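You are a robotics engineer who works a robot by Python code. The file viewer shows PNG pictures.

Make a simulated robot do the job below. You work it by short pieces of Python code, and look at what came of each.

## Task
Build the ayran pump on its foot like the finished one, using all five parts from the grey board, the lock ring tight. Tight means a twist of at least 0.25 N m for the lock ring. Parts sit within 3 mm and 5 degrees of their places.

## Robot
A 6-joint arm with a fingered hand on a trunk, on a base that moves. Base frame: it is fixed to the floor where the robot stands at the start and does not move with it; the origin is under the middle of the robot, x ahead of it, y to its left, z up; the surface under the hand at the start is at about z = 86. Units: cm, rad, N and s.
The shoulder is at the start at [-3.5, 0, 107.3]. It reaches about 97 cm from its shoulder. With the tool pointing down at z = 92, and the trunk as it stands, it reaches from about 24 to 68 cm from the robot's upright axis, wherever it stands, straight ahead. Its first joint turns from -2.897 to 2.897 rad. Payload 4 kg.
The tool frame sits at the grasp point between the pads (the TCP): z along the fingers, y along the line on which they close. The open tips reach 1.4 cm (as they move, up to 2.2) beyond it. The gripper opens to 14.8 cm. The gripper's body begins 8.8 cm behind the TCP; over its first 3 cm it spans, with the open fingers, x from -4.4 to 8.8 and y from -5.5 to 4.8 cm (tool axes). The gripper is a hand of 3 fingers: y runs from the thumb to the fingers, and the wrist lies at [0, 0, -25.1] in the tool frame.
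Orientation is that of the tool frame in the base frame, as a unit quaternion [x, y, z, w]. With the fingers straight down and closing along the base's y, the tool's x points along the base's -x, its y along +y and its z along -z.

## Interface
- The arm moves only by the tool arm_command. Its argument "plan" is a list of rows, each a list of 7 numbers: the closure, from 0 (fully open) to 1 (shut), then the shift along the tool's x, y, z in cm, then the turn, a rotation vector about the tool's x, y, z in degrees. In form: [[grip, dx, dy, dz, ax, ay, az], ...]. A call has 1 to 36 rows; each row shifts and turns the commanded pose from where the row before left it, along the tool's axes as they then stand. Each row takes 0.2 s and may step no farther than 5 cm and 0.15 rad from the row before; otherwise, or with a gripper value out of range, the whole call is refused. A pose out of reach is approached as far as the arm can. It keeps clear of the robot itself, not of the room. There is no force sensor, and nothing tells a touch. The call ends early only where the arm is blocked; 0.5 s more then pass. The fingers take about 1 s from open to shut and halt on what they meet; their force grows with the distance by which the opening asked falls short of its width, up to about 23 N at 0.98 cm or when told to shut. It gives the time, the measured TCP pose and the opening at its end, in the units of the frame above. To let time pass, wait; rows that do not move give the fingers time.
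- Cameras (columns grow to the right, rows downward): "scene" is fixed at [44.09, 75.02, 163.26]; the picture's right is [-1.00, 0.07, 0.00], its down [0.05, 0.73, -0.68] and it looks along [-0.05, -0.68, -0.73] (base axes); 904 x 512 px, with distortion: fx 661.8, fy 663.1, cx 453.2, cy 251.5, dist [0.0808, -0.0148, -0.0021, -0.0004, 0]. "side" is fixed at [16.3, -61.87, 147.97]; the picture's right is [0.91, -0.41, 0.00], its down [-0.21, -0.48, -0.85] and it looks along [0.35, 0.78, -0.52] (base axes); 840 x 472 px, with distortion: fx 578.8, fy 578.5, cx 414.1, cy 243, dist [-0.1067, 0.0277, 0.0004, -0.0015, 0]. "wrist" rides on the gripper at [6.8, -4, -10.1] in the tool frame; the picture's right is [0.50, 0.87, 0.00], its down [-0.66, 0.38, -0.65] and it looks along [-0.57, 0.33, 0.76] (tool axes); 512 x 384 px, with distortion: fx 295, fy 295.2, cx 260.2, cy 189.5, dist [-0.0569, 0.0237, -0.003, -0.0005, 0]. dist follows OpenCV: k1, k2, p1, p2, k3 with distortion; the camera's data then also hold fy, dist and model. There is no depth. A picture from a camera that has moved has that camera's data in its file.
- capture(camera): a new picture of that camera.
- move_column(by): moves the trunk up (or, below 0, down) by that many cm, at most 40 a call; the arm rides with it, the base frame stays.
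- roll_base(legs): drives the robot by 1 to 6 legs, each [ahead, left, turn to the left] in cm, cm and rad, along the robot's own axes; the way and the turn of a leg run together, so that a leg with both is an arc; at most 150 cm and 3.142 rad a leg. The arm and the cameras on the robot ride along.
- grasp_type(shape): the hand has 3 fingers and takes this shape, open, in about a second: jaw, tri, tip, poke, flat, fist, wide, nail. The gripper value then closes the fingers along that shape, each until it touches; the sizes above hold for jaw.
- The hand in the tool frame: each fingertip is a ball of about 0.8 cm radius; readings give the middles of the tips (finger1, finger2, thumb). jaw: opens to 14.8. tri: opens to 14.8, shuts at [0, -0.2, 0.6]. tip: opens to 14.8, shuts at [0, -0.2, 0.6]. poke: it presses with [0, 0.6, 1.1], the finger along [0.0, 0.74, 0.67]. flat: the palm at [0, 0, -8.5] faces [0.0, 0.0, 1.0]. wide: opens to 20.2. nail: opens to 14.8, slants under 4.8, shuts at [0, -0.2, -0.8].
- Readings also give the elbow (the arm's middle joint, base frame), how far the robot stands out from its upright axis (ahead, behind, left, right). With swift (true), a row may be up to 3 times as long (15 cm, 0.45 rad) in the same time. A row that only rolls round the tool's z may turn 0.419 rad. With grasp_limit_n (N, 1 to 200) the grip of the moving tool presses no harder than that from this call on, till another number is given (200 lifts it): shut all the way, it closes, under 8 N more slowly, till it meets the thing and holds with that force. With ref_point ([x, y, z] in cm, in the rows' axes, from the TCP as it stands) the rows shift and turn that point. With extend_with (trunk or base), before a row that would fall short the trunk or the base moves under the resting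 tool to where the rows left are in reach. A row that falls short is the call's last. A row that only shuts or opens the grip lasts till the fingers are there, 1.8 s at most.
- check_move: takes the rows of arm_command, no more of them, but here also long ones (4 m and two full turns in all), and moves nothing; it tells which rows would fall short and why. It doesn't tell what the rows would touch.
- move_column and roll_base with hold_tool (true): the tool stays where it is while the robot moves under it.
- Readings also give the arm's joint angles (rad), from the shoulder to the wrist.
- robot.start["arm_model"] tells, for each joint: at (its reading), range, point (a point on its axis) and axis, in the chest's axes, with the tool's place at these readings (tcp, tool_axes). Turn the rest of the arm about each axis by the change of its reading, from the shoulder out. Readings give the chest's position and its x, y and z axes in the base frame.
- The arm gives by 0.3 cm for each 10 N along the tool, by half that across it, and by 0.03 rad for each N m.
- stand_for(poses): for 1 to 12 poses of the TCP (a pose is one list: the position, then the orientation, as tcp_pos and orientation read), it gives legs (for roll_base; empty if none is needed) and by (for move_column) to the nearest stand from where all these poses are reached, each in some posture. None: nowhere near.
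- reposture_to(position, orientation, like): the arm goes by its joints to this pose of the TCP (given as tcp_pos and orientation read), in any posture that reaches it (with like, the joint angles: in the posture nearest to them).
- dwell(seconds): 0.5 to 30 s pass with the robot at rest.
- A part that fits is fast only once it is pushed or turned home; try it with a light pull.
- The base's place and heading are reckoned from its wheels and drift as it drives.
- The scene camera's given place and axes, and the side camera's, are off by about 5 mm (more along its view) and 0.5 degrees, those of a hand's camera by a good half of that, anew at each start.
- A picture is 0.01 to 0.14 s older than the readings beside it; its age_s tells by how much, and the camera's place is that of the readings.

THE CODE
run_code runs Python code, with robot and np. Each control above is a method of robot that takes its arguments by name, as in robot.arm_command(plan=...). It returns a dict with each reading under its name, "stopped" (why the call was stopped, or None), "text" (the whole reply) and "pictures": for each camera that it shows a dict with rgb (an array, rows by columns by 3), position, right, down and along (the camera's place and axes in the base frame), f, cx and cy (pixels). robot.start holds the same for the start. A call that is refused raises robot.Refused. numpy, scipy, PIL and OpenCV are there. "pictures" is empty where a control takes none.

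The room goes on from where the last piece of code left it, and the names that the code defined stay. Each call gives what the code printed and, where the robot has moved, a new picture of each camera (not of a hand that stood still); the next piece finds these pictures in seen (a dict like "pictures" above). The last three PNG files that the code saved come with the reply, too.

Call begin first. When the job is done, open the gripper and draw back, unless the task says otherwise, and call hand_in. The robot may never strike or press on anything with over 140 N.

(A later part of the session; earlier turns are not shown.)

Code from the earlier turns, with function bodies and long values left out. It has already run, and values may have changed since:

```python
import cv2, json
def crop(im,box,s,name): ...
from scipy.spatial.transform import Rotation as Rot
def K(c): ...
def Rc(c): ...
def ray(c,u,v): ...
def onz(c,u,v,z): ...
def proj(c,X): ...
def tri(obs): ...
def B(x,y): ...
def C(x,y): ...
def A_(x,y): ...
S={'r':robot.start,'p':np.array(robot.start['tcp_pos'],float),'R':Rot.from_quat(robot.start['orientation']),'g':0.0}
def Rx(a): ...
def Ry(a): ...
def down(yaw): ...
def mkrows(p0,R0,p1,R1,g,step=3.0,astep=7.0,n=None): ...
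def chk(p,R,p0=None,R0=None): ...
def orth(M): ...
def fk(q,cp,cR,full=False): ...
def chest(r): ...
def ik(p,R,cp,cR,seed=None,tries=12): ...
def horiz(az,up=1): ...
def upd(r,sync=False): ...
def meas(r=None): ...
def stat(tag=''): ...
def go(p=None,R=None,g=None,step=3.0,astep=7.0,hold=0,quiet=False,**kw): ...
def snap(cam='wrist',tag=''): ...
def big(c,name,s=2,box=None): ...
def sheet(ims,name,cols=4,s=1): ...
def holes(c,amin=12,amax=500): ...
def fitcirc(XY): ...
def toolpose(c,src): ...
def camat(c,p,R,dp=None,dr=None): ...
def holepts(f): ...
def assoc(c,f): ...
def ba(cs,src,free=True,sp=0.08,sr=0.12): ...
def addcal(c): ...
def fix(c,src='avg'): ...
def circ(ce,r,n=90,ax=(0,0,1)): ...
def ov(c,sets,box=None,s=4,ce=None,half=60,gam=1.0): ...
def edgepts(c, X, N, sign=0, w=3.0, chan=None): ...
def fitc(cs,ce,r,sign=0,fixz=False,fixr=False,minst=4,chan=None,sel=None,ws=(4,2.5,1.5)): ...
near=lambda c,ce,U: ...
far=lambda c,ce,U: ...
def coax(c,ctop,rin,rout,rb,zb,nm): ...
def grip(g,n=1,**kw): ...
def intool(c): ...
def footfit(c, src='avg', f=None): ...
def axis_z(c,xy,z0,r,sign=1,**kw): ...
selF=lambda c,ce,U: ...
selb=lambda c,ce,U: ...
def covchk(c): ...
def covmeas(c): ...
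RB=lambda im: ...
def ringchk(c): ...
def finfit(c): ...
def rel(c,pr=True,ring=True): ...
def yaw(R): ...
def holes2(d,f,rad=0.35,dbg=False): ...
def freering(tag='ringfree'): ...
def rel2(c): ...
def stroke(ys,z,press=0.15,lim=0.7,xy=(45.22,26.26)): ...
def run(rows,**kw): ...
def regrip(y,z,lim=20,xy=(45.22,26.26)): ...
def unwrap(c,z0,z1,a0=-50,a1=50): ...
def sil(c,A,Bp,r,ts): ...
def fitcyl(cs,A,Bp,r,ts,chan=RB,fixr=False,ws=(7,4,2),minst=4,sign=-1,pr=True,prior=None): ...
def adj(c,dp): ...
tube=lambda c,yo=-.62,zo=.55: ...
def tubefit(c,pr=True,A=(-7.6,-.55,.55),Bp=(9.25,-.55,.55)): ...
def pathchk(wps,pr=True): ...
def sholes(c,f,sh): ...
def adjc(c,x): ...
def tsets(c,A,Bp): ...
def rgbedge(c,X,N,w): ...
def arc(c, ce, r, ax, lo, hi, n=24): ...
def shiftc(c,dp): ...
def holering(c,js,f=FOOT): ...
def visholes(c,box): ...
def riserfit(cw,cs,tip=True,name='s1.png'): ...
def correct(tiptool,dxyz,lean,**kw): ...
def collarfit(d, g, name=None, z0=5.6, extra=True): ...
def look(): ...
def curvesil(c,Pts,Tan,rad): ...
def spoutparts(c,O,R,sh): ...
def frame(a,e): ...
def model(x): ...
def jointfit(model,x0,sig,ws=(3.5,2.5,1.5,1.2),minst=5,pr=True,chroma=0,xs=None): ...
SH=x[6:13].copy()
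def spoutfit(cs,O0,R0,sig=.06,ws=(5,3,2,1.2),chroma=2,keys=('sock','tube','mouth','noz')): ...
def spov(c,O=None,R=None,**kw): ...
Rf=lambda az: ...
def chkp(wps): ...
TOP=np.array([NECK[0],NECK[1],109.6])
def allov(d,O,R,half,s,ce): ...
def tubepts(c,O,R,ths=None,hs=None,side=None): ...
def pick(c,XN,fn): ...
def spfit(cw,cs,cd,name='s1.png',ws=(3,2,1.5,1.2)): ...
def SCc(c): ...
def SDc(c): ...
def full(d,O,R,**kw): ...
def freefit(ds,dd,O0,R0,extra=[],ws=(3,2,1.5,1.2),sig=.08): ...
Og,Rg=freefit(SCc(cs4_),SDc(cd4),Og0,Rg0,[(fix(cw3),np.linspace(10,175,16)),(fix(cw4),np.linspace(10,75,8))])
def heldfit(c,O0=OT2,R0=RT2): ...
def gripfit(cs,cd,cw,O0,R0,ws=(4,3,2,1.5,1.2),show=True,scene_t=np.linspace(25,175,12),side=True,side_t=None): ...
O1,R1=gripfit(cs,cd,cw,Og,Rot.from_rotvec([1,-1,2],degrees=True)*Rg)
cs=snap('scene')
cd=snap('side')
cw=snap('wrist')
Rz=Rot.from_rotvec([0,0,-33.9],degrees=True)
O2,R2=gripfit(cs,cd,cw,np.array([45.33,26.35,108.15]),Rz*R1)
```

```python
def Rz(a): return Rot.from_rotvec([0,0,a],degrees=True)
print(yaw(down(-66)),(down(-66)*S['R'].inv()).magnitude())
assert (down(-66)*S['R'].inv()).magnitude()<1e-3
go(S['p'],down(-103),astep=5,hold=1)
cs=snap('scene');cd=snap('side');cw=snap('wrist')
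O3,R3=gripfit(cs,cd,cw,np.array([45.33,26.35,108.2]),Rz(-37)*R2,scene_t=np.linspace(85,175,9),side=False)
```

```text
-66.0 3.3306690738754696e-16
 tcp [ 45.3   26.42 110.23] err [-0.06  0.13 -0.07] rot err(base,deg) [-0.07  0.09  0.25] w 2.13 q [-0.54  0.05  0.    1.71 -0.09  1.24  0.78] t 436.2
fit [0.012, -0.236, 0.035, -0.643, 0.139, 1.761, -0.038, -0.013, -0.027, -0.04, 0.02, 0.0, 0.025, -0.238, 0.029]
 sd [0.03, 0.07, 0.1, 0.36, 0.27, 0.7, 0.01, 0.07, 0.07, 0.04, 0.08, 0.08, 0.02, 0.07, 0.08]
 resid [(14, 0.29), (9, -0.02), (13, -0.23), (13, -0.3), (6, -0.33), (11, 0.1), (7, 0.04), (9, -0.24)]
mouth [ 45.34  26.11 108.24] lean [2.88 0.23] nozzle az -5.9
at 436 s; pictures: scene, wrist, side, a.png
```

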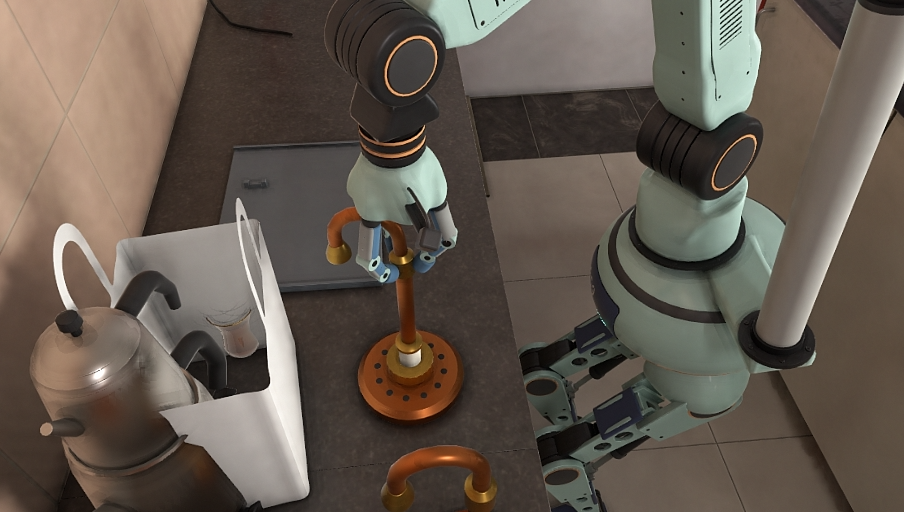

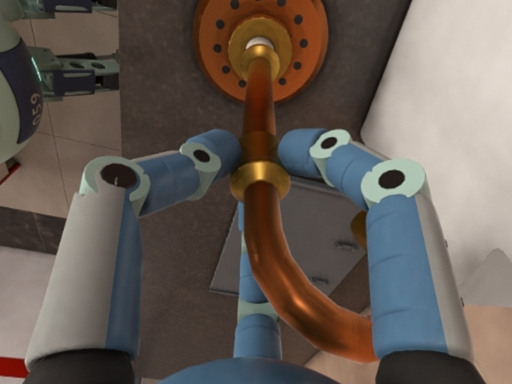

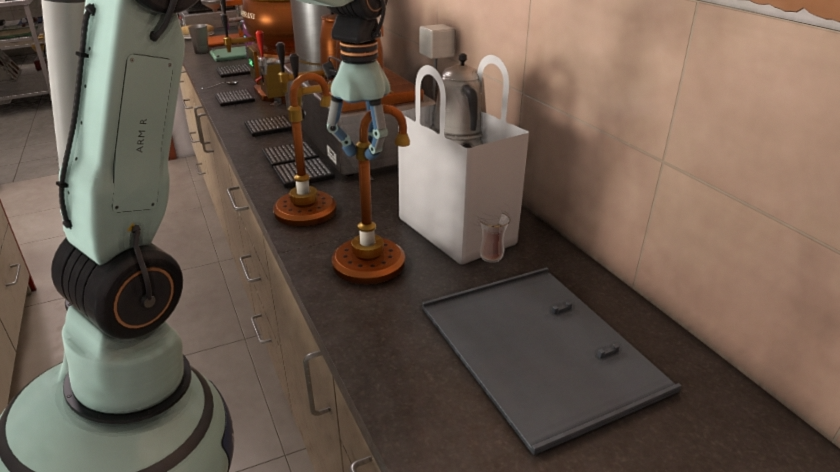

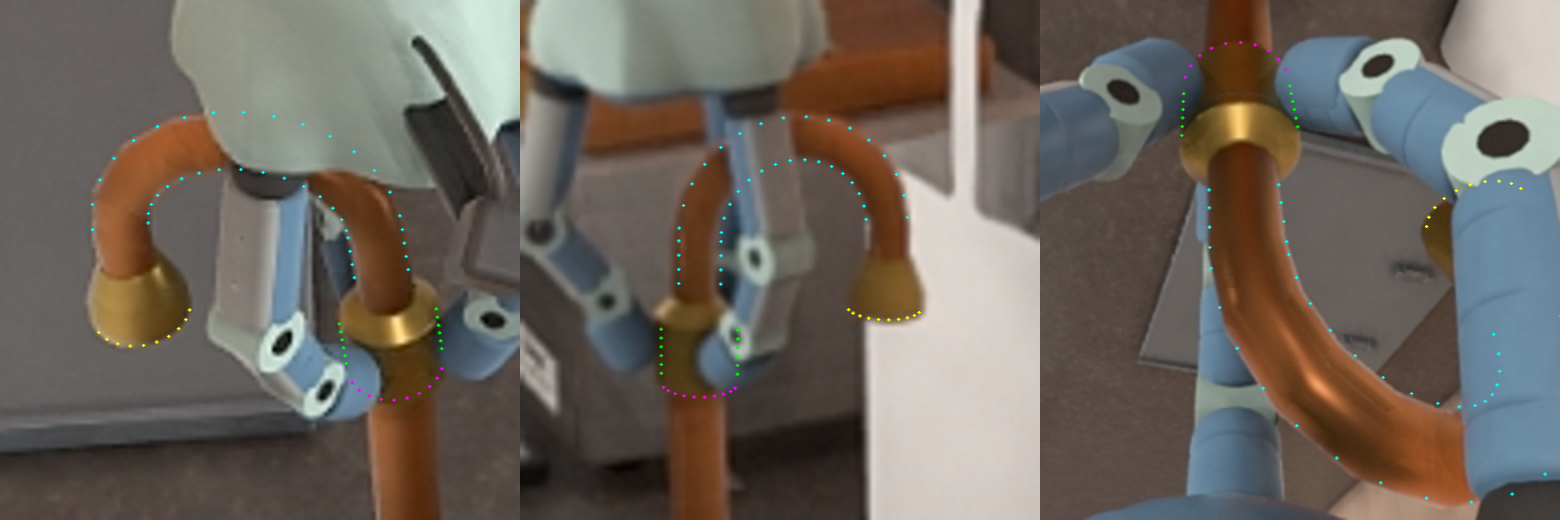

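```python
go(S['p'],down(-106),astep=3,quiet=True)
correct([0,0,1.3],[0,0,0],[2.7,-0.2],astep=1.5,hold=1)
cs=snap('scene');cd=snap('side');cw=snap('wrist')
O4,R4=gripfit(cs,cd,cw,np.array([45.33,26.3,108.2]),Rot.from_rotvec([0,-2,0],degrees=True)*Rz(-3)*R3,scene_t=np.linspace(95,175,9),side=True,side_t=np.linspace(95,170,7))
```

```text
tcp [ 45.18  26.37 110.28] err [-0.12  0.07 -0.02] rot err(base,deg) [-0.05  0.36  0.15] w 2.13 q [-0.55  0.03  0.    1.75 -0.12  1.19  0.87] t 437.4
fit [0.051, -0.16, -0.054, 0.259, -0.358, -0.907, -0.02, -0.018, 0.007, -0.044, 0.035, -0.032, 0.096, -0.145, 0.03]
 sd [0.02, 0.05, 0.06, 0.31, 0.24, 0.61, 0.01, 0.07, 0.07, 0.03, 0.08, 0.07, 0.02, 0.06, 0.06]
 resid [(15, 0.29), (9, -0.18), (6, -0.29), (14, 0.01), (12, -0.18), (12, -0.19), (6, -0.53), (14, -0.02), (8, 0.13), (8, -0.18)]
mouth [ 45.38  26.14 108.15] lean [ 0.53 -0.19] nozzle az -9.8
at 437 s; pictures: scene, wrist, side, a.png
```

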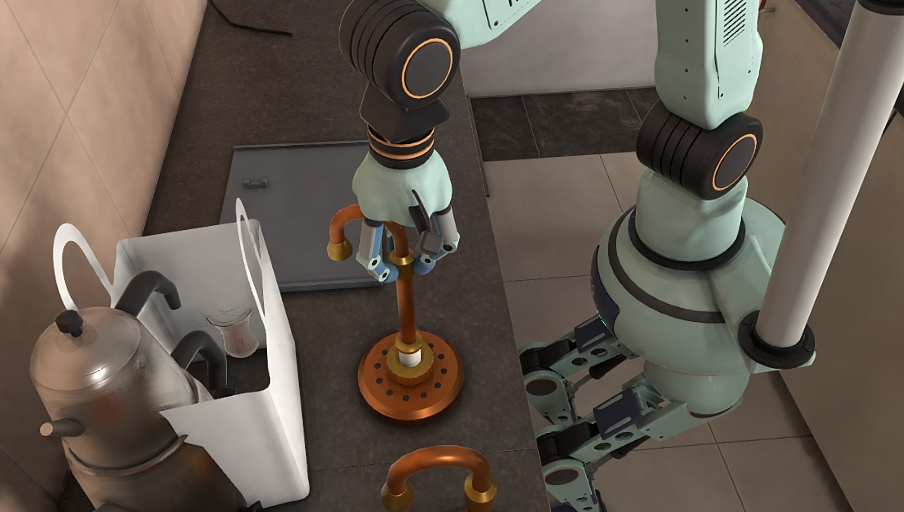

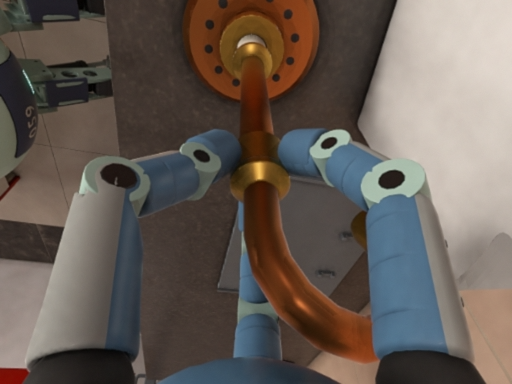

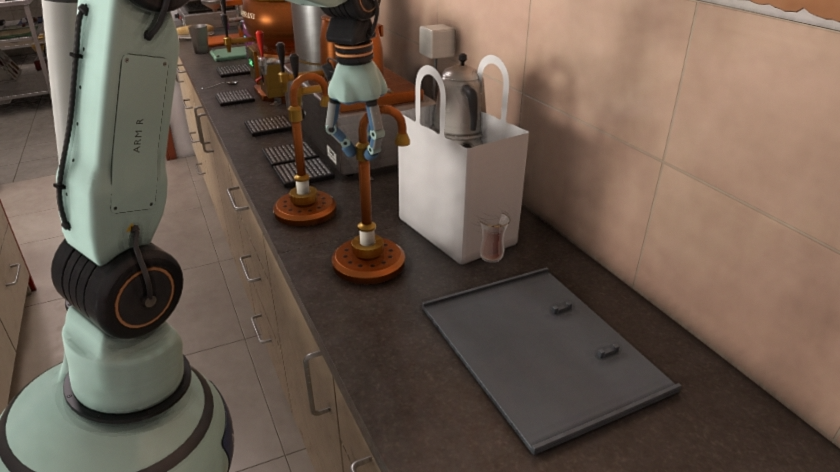

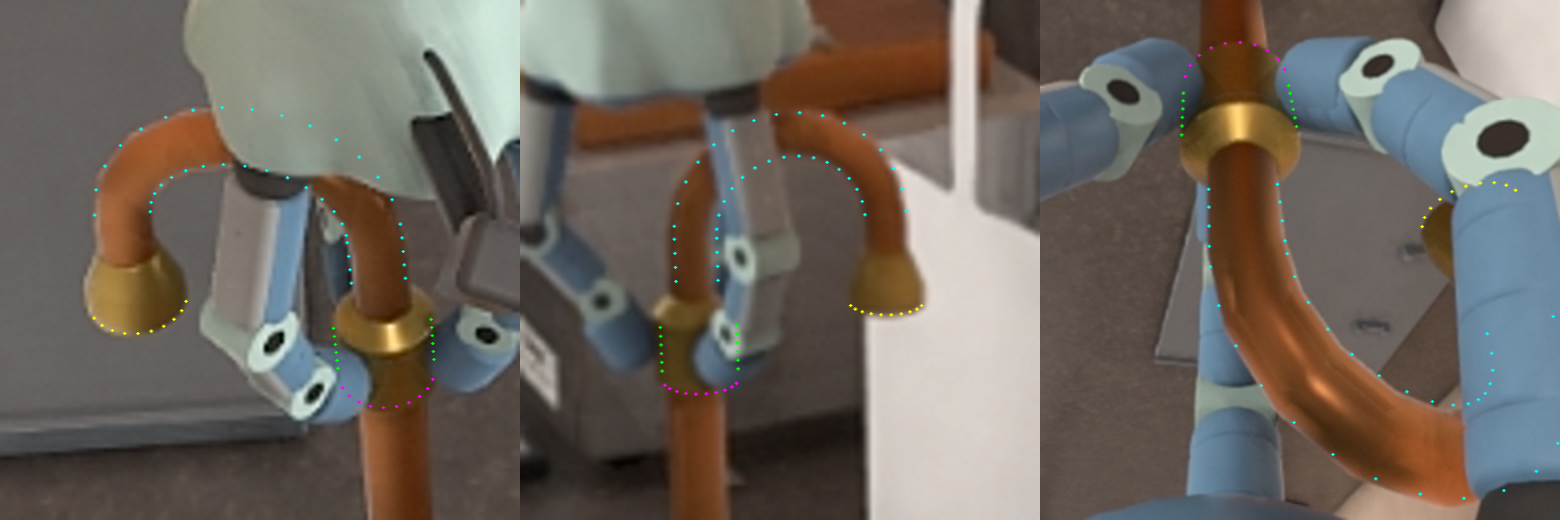

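```python
go(S['p'],Rz(1.0)*S['R'],quiet=True)
for i in range(4):
    go(S['p']+[0,0,-0.2],hold=1)
    print(S['r']['fingertips'])
cs=snap('scene');cd=snap('side');cw=snap('wrist')
O5,R5=gripfit(cs,cd,cw,np.array([45.35,26.25,107.65]),Rz(.5)*R4,scene_t=np.linspace(95,175,9),side=True,side_t=np.linspace(95,170,7))
```

```text
tcp [ 45.26  26.36 110.09] err [-0.04  0.06 -0.01] rot err(base,deg) [0.01 0.43 0.21] w 2.13 q [-0.55  0.03  0.    1.75 -0.12  1.19  0.85] t 438.5
[[1.66, 1.01, 0.6], [-1.54, 1.0, 0.67], [-0.03, -1.79, 0.53]]
 tcp [ 45.16  26.4  109.95] err [-0.14  0.1   0.05] rot err(base,deg) [-0.08  0.36  0.2 ] w 2.16 q [-0.55  0.03  0.    1.75 -0.12  1.19  0.85] t 439.2
[[1.66, 1.01, 0.6], [-1.6, 1.04, 0.56], [-0.03, -1.79, 0.53]]
 tcp [ 45.27  26.42 109.69] err [-0.03  0.12 -0.01] rot err(base,deg) [-0.08  0.36  0.2 ] w 2.16 q [-0.55  0.03  0.    1.75 -0.12  1.18  0.85] t 439.8
[[1.66, 1.01, 0.6], [-1.6, 1.04, 0.56], [-0.03, -1.79, 0.53]]
 tcp [ 45.2   26.32 109.59] err [-0.1   0.02  0.09] rot err(base,deg) [-0.    0.27  0.05] w 2.17 q [-0.55  0.03  0.    1.76 -0.12  1.18  0.85] t 440.3
[[1.66, 1.01, 0.6], [-1.6, 1.04, 0.56], [-0.03, -1.79, 0.53]]
fit [0.074, -0.122, -0.074, -0.32, -0.607, 2.099, -0.023, -0.014, -0.016, -0.043, 0.02, -0.051, 0.096, -0.138, 0.107]
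 sd [0.02, 0.06, 0.08, 0.31, 0.26, 0.58, 0.01, 0.07, 0.07, 0.03, 0.08, 0.08, 0.02, 0.06, 0.08]
 resid [(15, 0.23), (9, -0.11), (6, -0.13), (13, 0.22), (13, -0.2), (15, -0.33), (6, -0.57), (14, 0.16), (7, -0.01), (7, -0.17)]
mouth [ 45.42  26.13 107.58] lean [-0.07  0.15] nozzle az -7.2
at 440 s; pictures: scene, wrist, side, a.png
```

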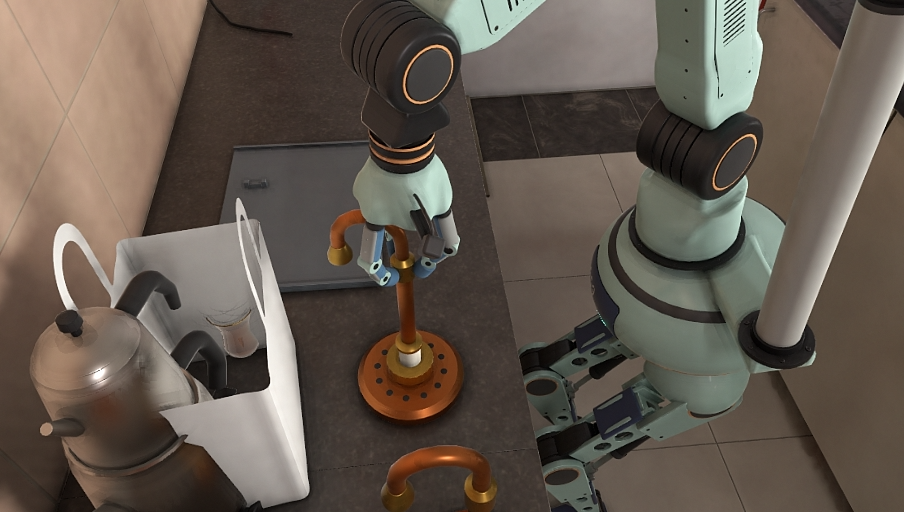

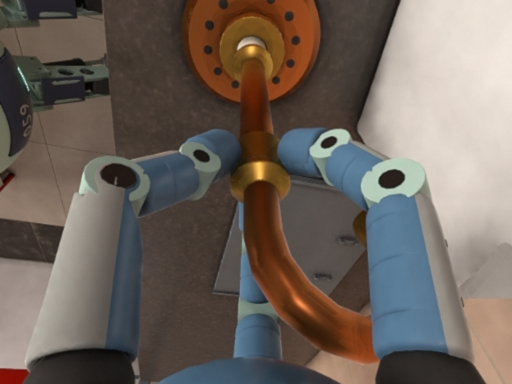

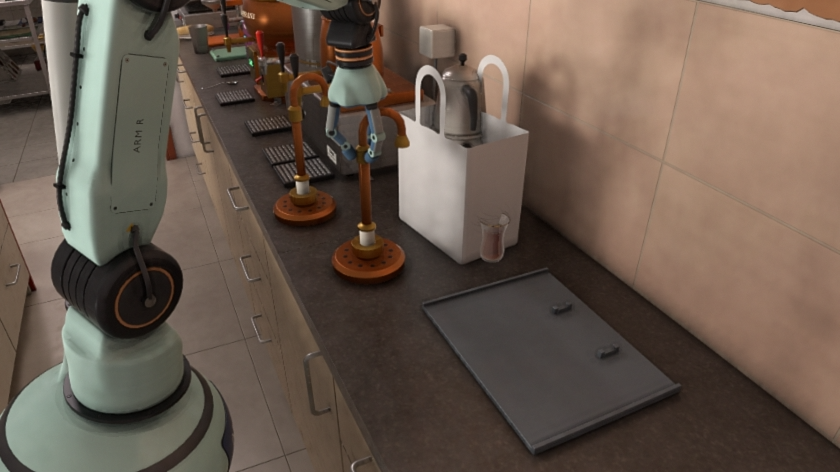

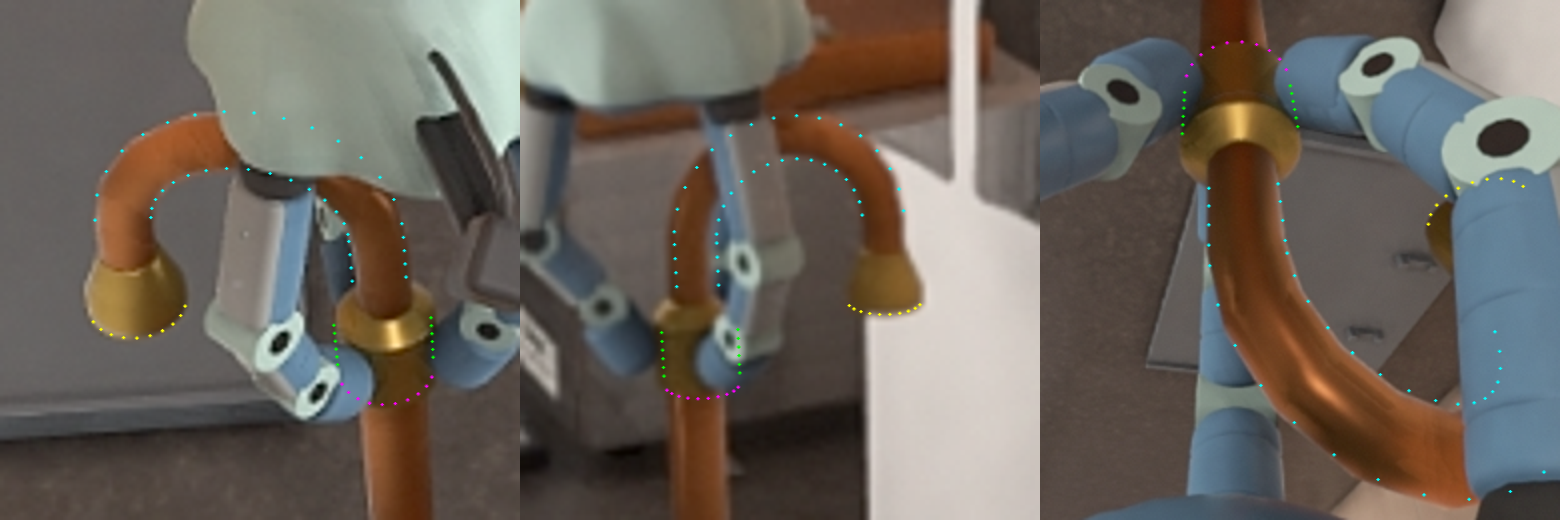

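```python
P5=S['p'].copy()
for i in range(3):
    go(S['p']+[0,0,-0.17],hold=1)
    print(S['r']['fingertips'])
cs=snap('scene');cd=snap('side');cw=snap('wrist')
O6,R6=gripfit(cs,cd,cw,np.array([45.35,26.25,107.6]),R5,scene_t=np.linspace(95,175,9),side=True,side_t=np.linspace(95,170,7))
```

```text
tcp [ 45.2   26.3  109.58] err [-0.1   0.    0.25] rot err(base,deg) [-0.    0.27  0.05] w 2.23 q [-0.55  0.03  0.    1.76 -0.12  1.18  0.85] t 441.0
[[1.66, 1.01, 0.6], [-1.62, 0.88, 0.53], [-0.03, -1.79, 0.53]]
 tcp [ 45.22  26.29 109.57] err [-0.08 -0.01  0.41] rot err(base,deg) [0.16 0.25 0.05] w 2.22 q [-0.55  0.03  0.    1.76 -0.12  1.17  0.85] t 441.7
[[1.59, 1.01, 0.54], [-1.64, 1.0, 0.43], [-0.03, -1.79, 0.53]]
 tcp [ 45.22  26.31 109.55] err [-0.08  0.01  0.56] rot err(base,deg) [0.04 0.02 0.21] w 2.22 q [-0.55  0.03  0.    1.76 -0.12  1.17  0.85] t 442.2
[[1.59, 1.01, 0.54], [-1.64, 1.0, 0.43], [-0.03, -1.79, 0.53]]
fit [0.016, -0.123, 0.068, -0.475, 0.295, -0.641, -0.008, -0.012, -0.023, -0.036, 0.03, -0.017, 0.055, -0.2, 0.042]
 sd [0.02, 0.05, 0.06, 0.31, 0.25, 0.63, 0.01, 0.07, 0.07, 0.03, 0.08, 0.06, 0.02, 0.06, 0.06]
 resid [(15, 0.1), (9, -0.23), (6, -0.16), (13, 0.25), (13, -0.09), (13, -0.26), (6, -0.44), (12, -0.14), (7, 0.1), (7, -0.1)]
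mouth [ 45.37  26.13 107.67] lean [0.23 0.62] nozzle az -7.8
at 442 s; pictures: scene, wrist, side, a.png
```

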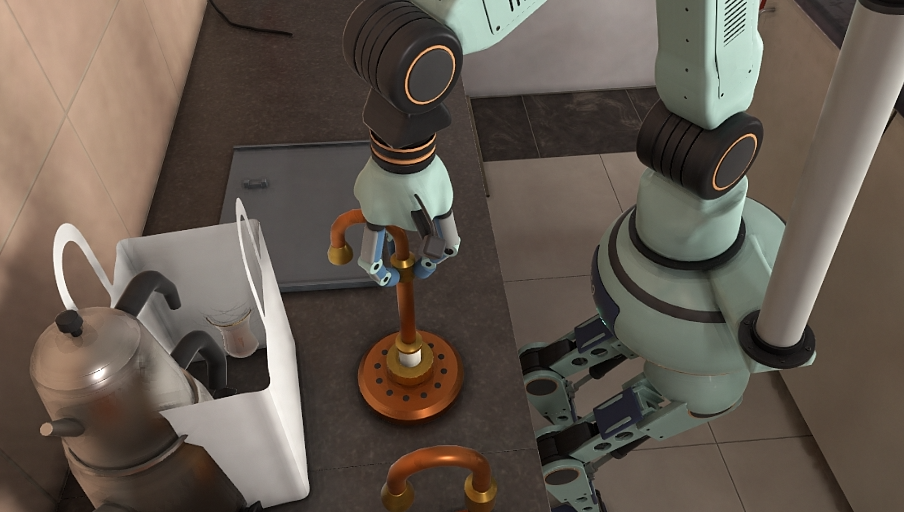

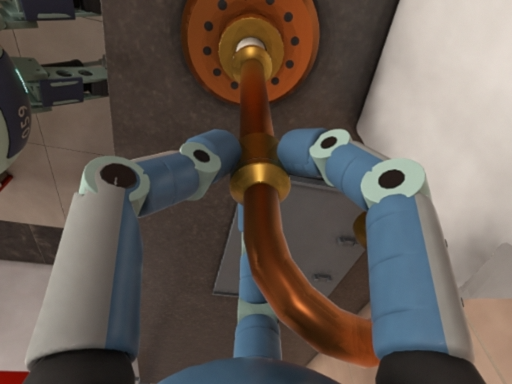

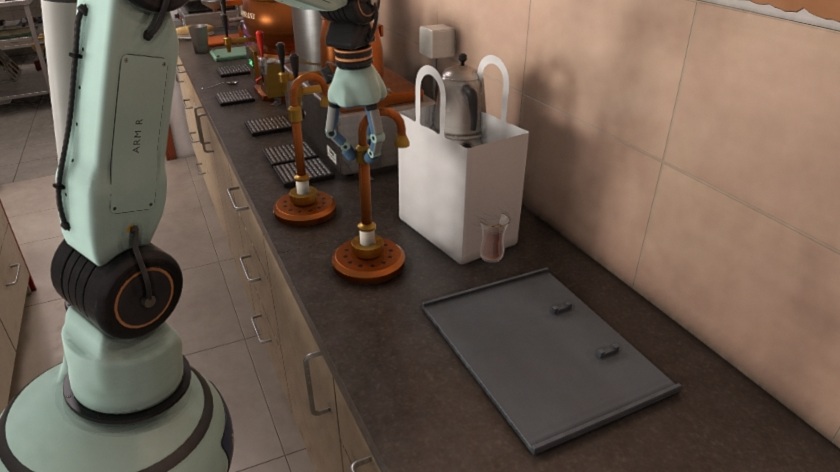

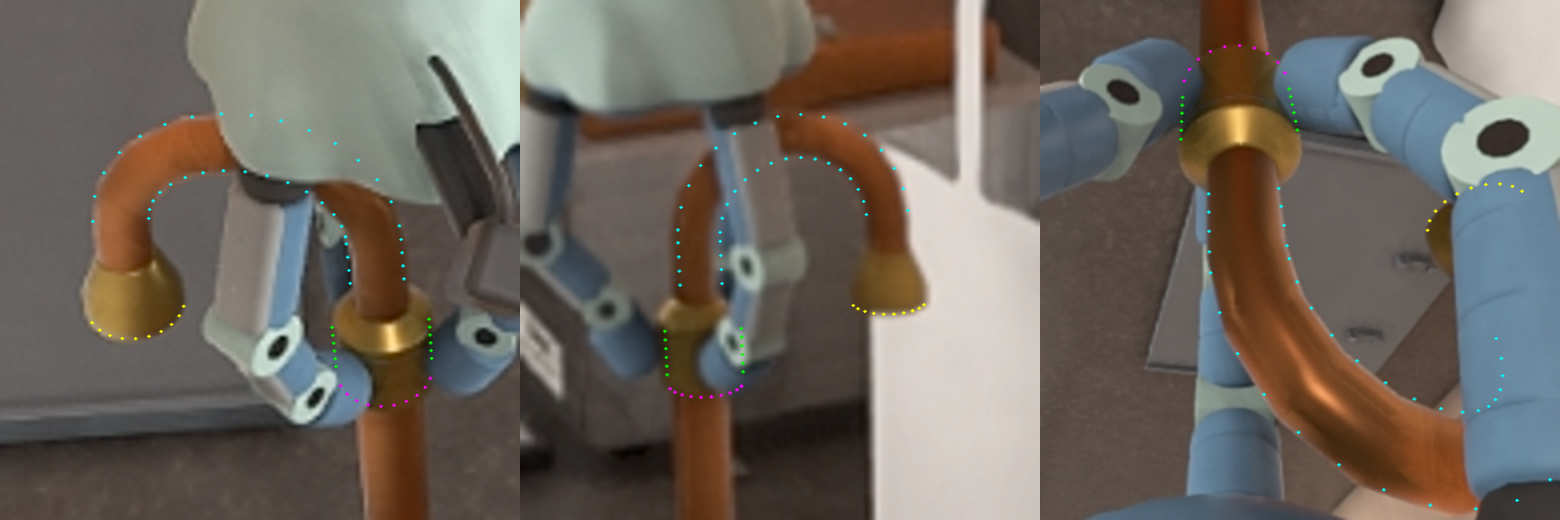

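```python
go([S['p'][0],S['p'][1],109.55],hold=1)
for z in (109.65,109.75):
    go([S['p'][0],S['p'][1],z],hold=1);print(S['r']['fingertips'])
cs=snap('scene');cd=snap('side');cw=snap('wrist')
O7,R7=gripfit(cs,cd,cw,np.array([45.35,26.25,107.65]),R6,scene_t=np.linspace(95,175,9),side=True,side_t=np.linspace(95,170,7))
```

```text
tcp [ 45.14  26.34 109.81] err [-0.16  0.04  0.26] rot err(base,deg) [0.22 0.16 0.21] w 2.16 q [-0.55  0.03  0.    1.76 -0.12  1.18  0.85] t 443.0
 tcp [ 45.16  26.37 109.82] err [-0.14  0.07  0.17] rot err(base,deg) [0.22 0.16 0.21] w 2.21 q [-0.55  0.03  0.    1.76 -0.12  1.18  0.85] t 443.8
[[1.58, 0.98, 0.61], [-1.68, 1.01, 0.49], [-0.03, -1.79, 0.53]]
 tcp [ 45.17  26.48 109.8 ] err [-0.13  0.18  0.05] rot err(base,deg) [0.06 0.18 0.21] w 2.19 q [-0.55  0.03  0.    1.76 -0.12  1.18  0.85] t 445.0
[[1.58, 0.98, 0.61], [-1.69, 1.05, 0.58], [-0.03, -1.79, 0.53]]
fit [0.012, -0.129, 0.043, 0.259, -0.191, 0.074, -0.011, -0.046, 0.017, -0.026, 0.033, -0.019, 0.09, -0.229, 0.002]
 sd [0.02, 0.06, 0.06, 0.31, 0.26, 0.63, 0.01, 0.08, 0.07, 0.03, 0.08, 0.06, 0.02, 0.06, 0.06]
 resid [(15, 0.18), (9, -0.12), (6, -0.24), (14, 0.15), (13, -0.16), (13, -0.27), (6, -0.51), (13, -0.06), (6, 0.13), (8, -0.13)]
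mouth [ 45.36  26.12 107.69] lean [0.04 0.36] nozzle az -7.7
at 445 s; pictures: scene, wrist, side, a.png
```

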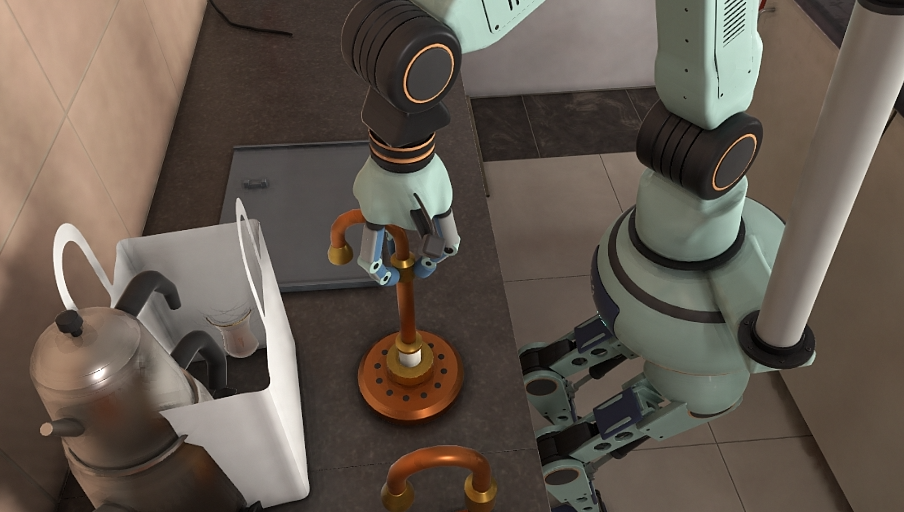

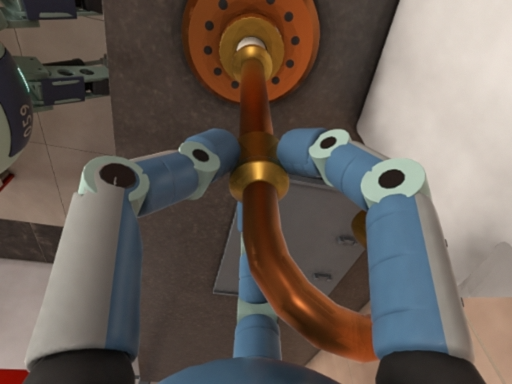

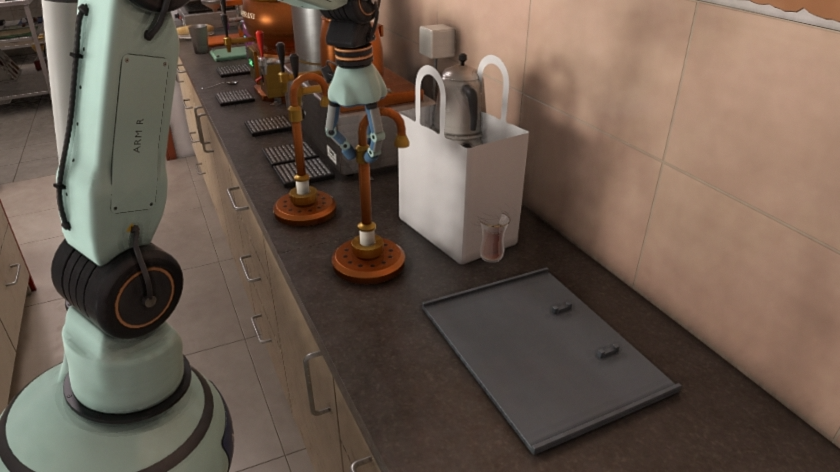

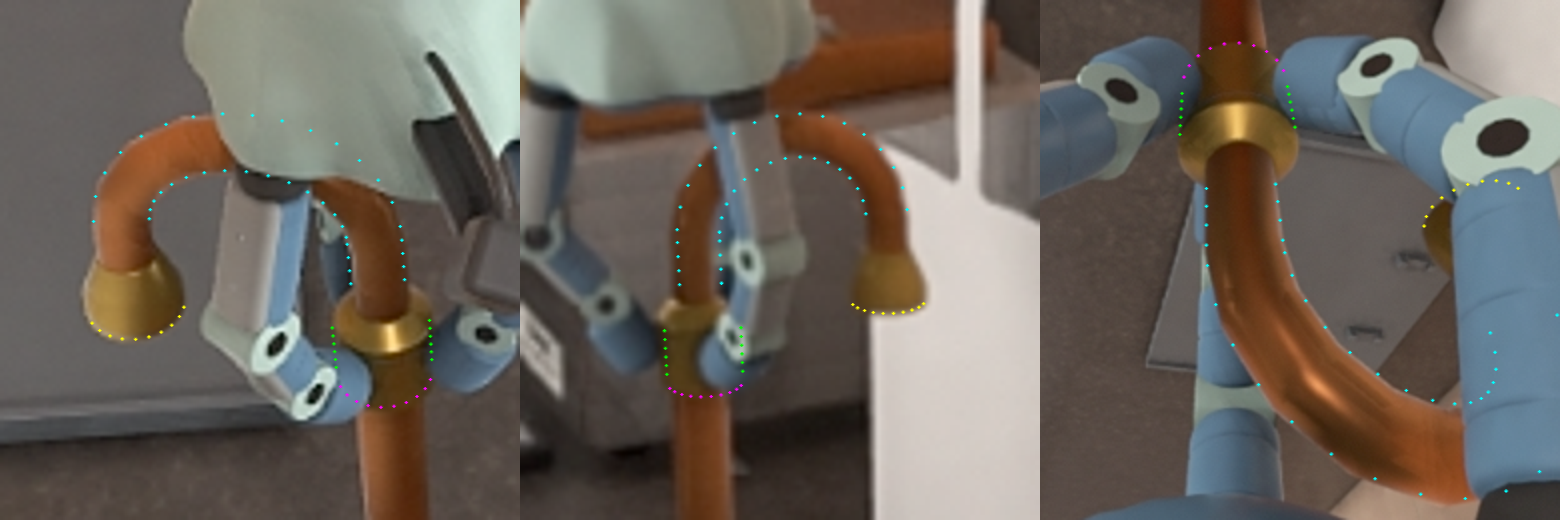

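```python
cs0=cs
for z in (109.9,110.0):
    go([S['p'][0],S['p'][1],z],hold=1);print(S['r']['fingertips'])
cs=snap('scene');cd=snap('side');cw=snap('wrist')
O8,R8=gripfit(cs,cd,cw,np.array([45.35,26.25,107.65]),R6,scene_t=np.linspace(95,175,9),side=True,side_t=np.linspace(95,170,7),show=False)
ce=np.array([[48.5,26,111]])
sheet([ov(SCc(c),[],ce=ce,half=65,s=6,gam=.8) for c in (cs0,cs)],'a.png',2)
def shift(a,b,box):
    A=cv2.cvtColor(a['rgb'][box[1]:box[3],box[0]:box[2]],cv2.COLOR_RGB2GRAY).astype(np.float32);B=cv2.cvtColor(b['rgb'][box[1]:box[3],box[0]:box[2]],cv2.COLOR_RGB2GRAY).astype(np.float32)
    W=np.eye(2,3,dtype=np.float32);cc,W=cv2.findTransformECC(A,B,W,cv2.MOTION_TRANSLATION);return W[:,2].round(2)
print('nozzle',shift(cs0,cs,(322,205,354,270)),'hand',shift(cs0,cs,(350,130,450,200)),'foot',shift(cs0,cs,(355,330,470,425)))
```

```text
tcp [ 45.15  26.45 109.82] err [-0.15  0.15 -0.08] rot err(base,deg) [0.06 0.18 0.21] w 2.2 q [-0.55  0.03  0.    1.76 -0.12  1.18  0.85] t 445.5
[[1.58, 0.98, 0.61], [-1.64, 1.0, 0.51], [-0.03, -1.79, 0.53]]
 tcp [ 45.19  26.41 110.2 ] err [-0.11  0.11  0.2 ] rot err(base,deg) [0.06 0.18 0.05] w 2.24 q [-0.55  0.02  0.    1.75 -0.12  1.19  0.85] t 446.0
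[[1.6, 0.94, 0.46], [-1.62, 1.04, 0.54], [-0.03, -1.79, 0.53]]
fit [0.032, -0.196, 0.346, 0.127, -0.321, 2.319, -0.018, -0.024, -0.016, -0.052, 0.019, -0.102, 0.126, -0.154, 0.137]
 sd [0.02, 0.06, 0.09, 0.32, 0.24, 0.64, 0.01, 0.08, 0.07, 0.03, 0.08, 0.1, 0.02, 0.06, 0.1]
 resid [(17, 0.27), (9, -0.12), (6, -0.23), (14, 0.05), (12, -0.21), (13, -0.2), (4, 0.12), (11, -0.14), (8, 0.03), (9, -0.06)]
mouth [ 45.38  26.05 108.  ] lean [-0.12  0.5 ] nozzle az -5.5
nozzle [-0.99 -1.31] hand [ 0.05 -3.51] foot [0.   0.01]
at 446 s; pictures: scene, wrist, side, a.png
```

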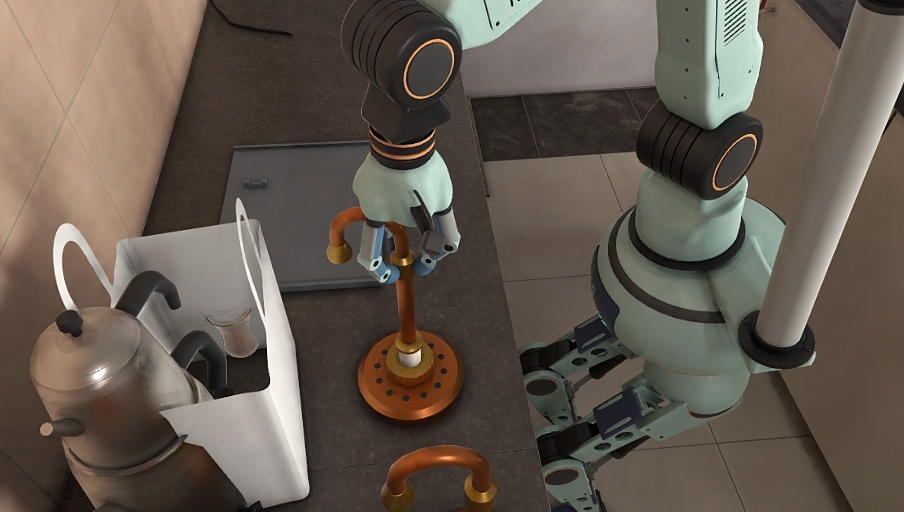

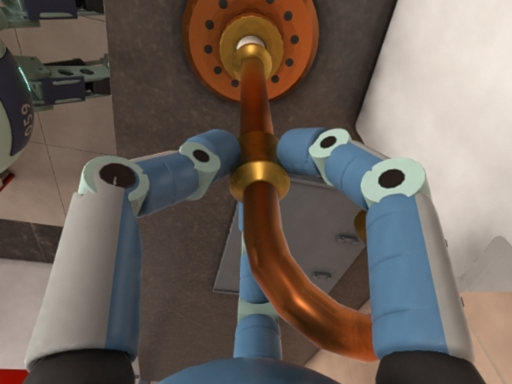

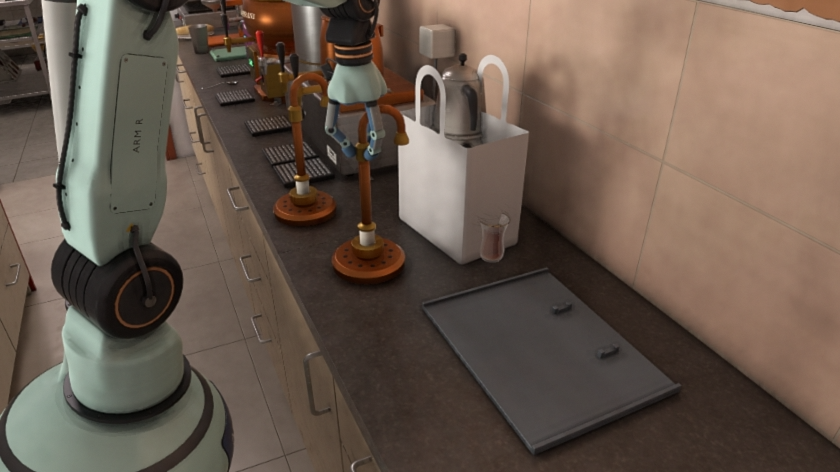

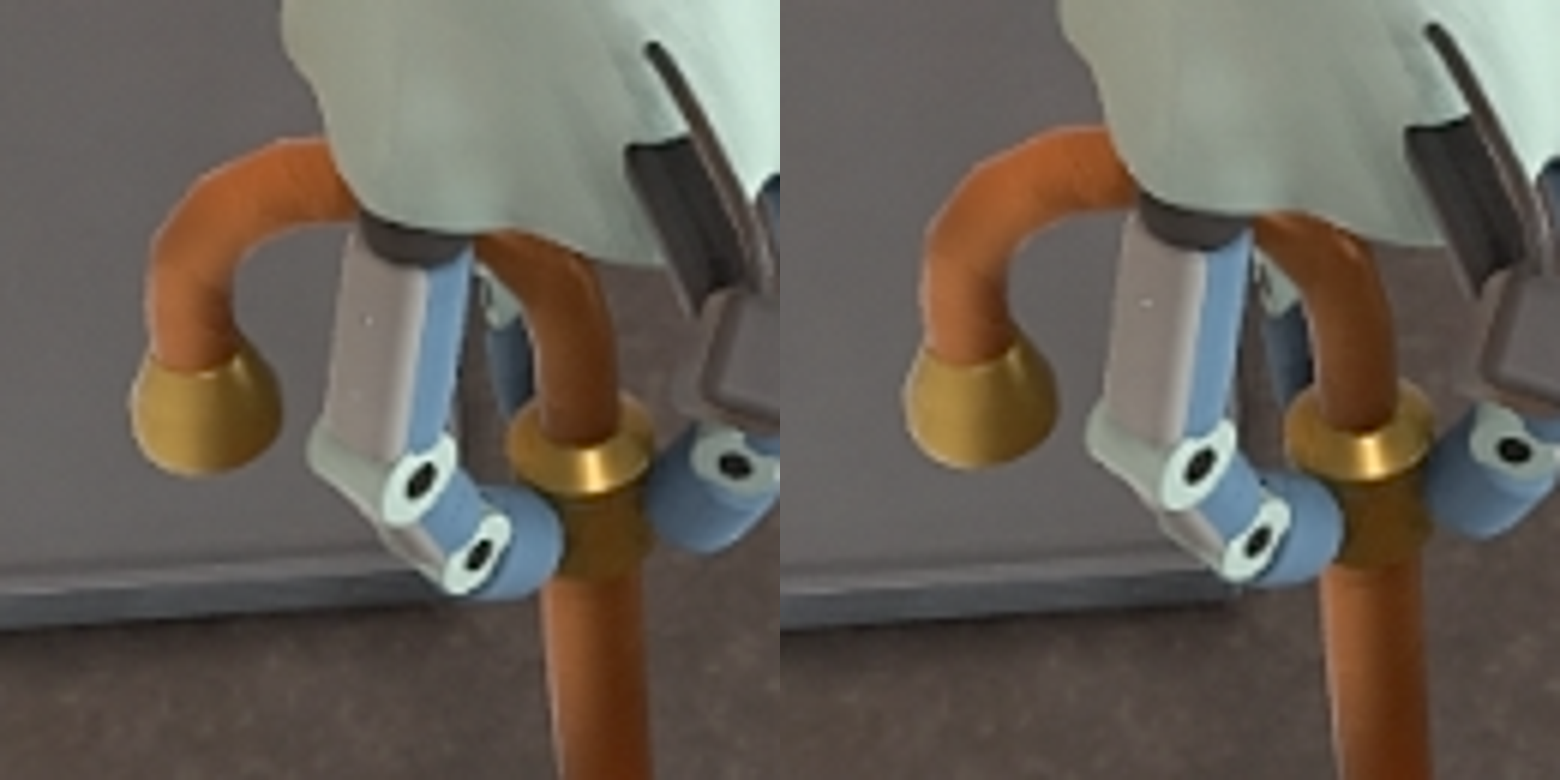

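```python
print('collar',shift(cs0,cs,(394,322,426,356)))
grip(1.0,1,grasp_limit_n=23)
xy=S['p'][:2].copy()
go([*xy,110.0],Rz(-1.5)*S['R'],hold=0)
for z in (109.8,109.6,109.35,109.1,108.85,108.65):
    go([*xy,z],hold=1);print('   ',S['r']['fingertips'])
cs=snap('scene');cd=snap('side');cw=snap('wrist')
print('nozzle',shift(cs0,cs,(322,205,354,270)),'hand',shift(cs0,cs,(350,130,450,200)),'collar',shift(cs0,cs,(394,322,426,356)),'foot',shift(cs0,cs,(355,330,470,425)))
O9,R9=gripfit(cs,cd,cw,np.array([45.35,26.25,107.65]),R6,scene_t=np.linspace(95,175,9),side=True,side_t=np.linspace(95,170,7))
```

```text
collar [-0.02 -0.02]
g 1.0 w 2.21 [[1.6, 0.94, 0.46], [-1.55, 0.93, 0.57], [-0.03, -1.79, 0.53]]
 tcp [ 45.11  26.27 110.1 ] err [-0.19 -0.03  0.1 ] rot err(base,deg) [0.12 0.34 0.24] w 2.2 q [-0.55  0.03  0.    1.75 -0.12  1.19  0.87] t 447.0
 tcp [ 45.29  26.46 109.96] err [-0.01  0.16  0.16] rot err(base,deg) [ 0.13  0.34 -0.01] w 2.2 q [-0.55  0.03  0.    1.75 -0.12  1.18  0.87] t 447.5
    [[1.6, 0.94, 0.46], [-1.55, 0.93, 0.57], [-0.03, -1.79, 0.53]]
 tcp [ 45.21  26.44 109.76] err [-0.09  0.14  0.16] rot err(base,deg) [ 0.13  0.34 -0.01] w 2.14 q [-0.55  0.03  0.    1.76 -0.12  1.18  0.87] t 448.2
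    [[1.6, 0.94, 0.46], [-1.55, 0.93, 0.57], [-0.03, -1.79, 0.53]]
 tcp [ 45.21  26.47 109.62] err [-0.09  0.17  0.27] rot err(base,deg) [ 0.1   0.18 -0.01] w 2.26 q [-0.55  0.03  0.    1.76 -0.12  1.18  0.87] t 449.1
    [[1.44, 0.87, 0.48], [-1.55, 0.93, 0.57], [-0.01, -1.77, 0.55]]
 tcp [ 45.2   26.48 109.58] err [-0.1   0.18  0.48] rot err(base,deg) [ 0.17  0.08 -0.01] w 2.24 q [-0.55  0.03  0.    1.76 -0.12  1.17  0.87] t 449.7
    [[1.44, 0.87, 0.48], [-1.55, 0.93, 0.57], [-0.01, -1.77, 0.55]]
 tcp [ 45.15  26.45 109.62] err [-0.15  0.15  0.77] rot err(base,deg) [ 0.24 -0.01  0.15] w 2.23 q [-0.55  0.03  0.    1.76 -0.12  1.17  0.88] t 450.3
    [[1.44, 0.87, 0.48], [-1.55, 0.93, 0.57], [-0.01, -1.77, 0.55]]
 tcp [ 45.14  26.45 109.57] err [-0.16  0.15  0.92] rot err(base,deg) [0.33 0.06 0.16] w 2.26 q [-0.55  0.03  0.    1.76 -0.12  1.17  0.88] t 450.9
    [[1.44, 0.87, 0.48], [-1.55, 0.93, 0.57], [-0.01, -1.77, 0.55]]
nozzle [0.24 0.6 ] hand [0.9  1.81] collar [ 0.   -0.02] foot [-0. -0.]
fit [0.019, -0.167, -0.078, 0.57, -0.544, 1.045, -0.017, -0.039, 0.01, -0.027, 0.012, -0.055, 0.1, -0.252, 0.047]
 sd [0.02, 0.06, 0.07, 0.3, 0.24, 0.57, 0.01, 0.08, 0.07, 0.03, 0.08, 0.07, 0.02, 0.06, 0.07]
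 resid [(16, 0.22), (9, -0.05), (6, -0.08), (13, 0.24), (12, -0.18), (14, -0.34), (6, -0.65), (13, 0.21), (8, 0.05), (8, -0.23)]
mouth [ 45.37  26.08 107.57] lean [-0.32  0.05] nozzle az -6.8
at 451 s; pictures: scene, wrist, side, a.png
```

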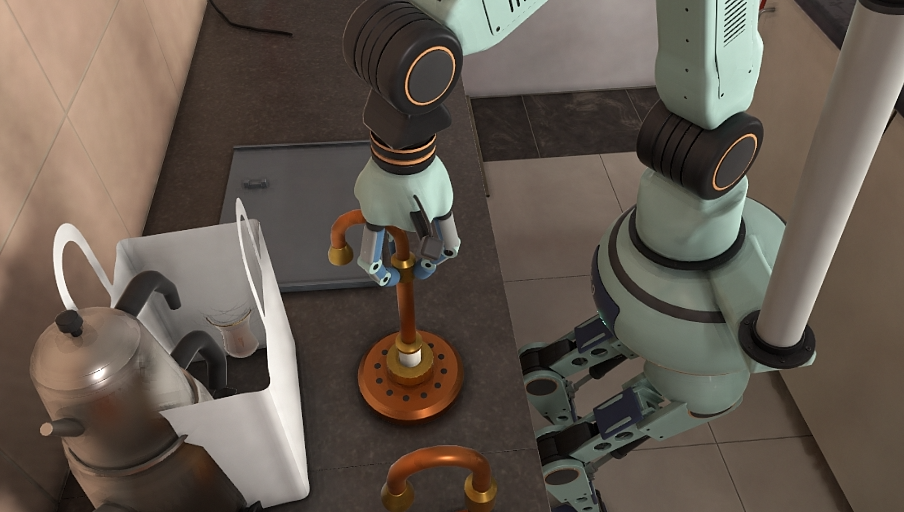

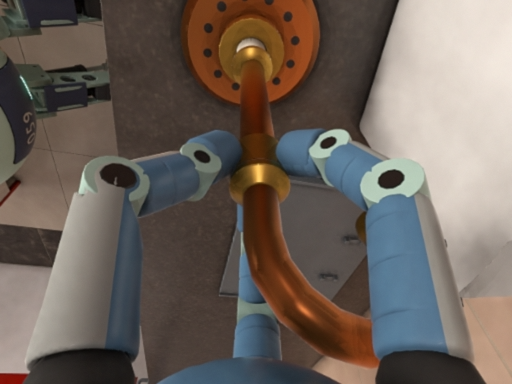

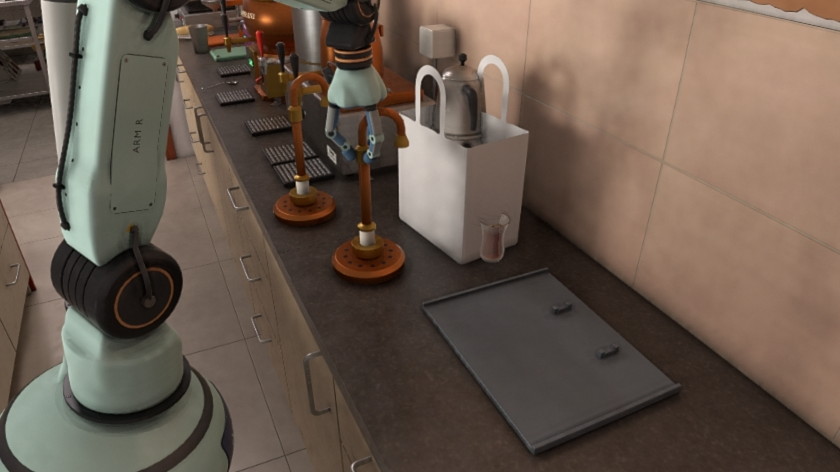

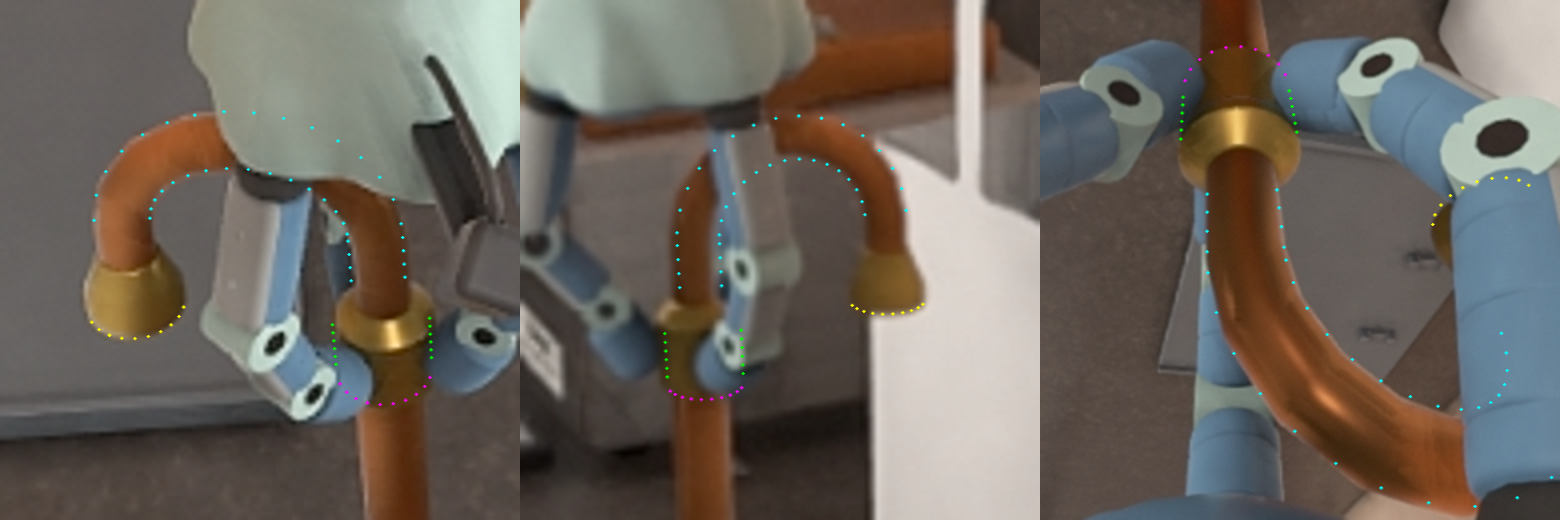

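```python
csP=cs
go([*xy,109.45],hold=1)
grip(0.85,1);grip(0.6,1)
cs=snap('scene');cd=snap('side');cw=snap('wrist')
print('nozzle',shift(csP,cs,(322,205,350,270)),'collar',shift(cs0,cs,(394,322,426,356)))
O10,R10=gripfit(cs,cd,cw,np.array([45.35,26.25,107.65]),R9,scene_t=np.linspace(95,175,9),side=True,side_t=np.linspace(95,170,7))
stat()
```

```text
tcp [ 45.12  26.44 109.62] err [-0.18  0.14  0.17] rot err(base,deg) [0.1  0.18 0.15] w 2.18 q [-0.55  0.03  0.    1.76 -0.12  1.18  0.88] t 451.8
g 0.85 w 2.15 [[1.72, 1.0, 0.58], [-1.74, 1.15, 0.66], [0.0, -1.96, 0.67]]
g 0.6 w 6.1 [[3.26, 1.83, 0.48], [-3.28, 1.98, 0.6], [0.0, -3.78, 0.6]]
nozzle [-2.12  2.45] collar [ 0.01 -0.04]
fit [0.024, 0.022, 0.07, 1.954, 3.08, -0.878, -0.031, -0.219, 0.056, -0.04, 0.031, 0.023, 0.11, -0.316, -0.144]
 sd [0.03, 0.05, 0.09, 0.37, 0.31, 0.76, 0.01, 0.16, 0.1, 0.03, 0.08, 0.08, 0.02, 0.06, 0.12]
 resid [(17, 0.23), (7, 0.07), (6, -0.03), (13, 0.37), (13, -0.17), (12, -0.22), (6, -0.32), (3, 0.44), (7, -0.09), (9, -0.13)]
mouth [ 45.37  26.27 107.72] lean [ 2.74 -1.92] nozzle az -7.6
 tcp [ 45.12  26.42 109.45] err [-0.18  0.12  0.  ] rot err(base,deg) [0.1  0.18 0.15] w 6.1 q [-0.55  0.03  0.    1.76 -0.12  1.18  0.88] t 453.4
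at 453 s; pictures: scene, wrist, side, a.png
```

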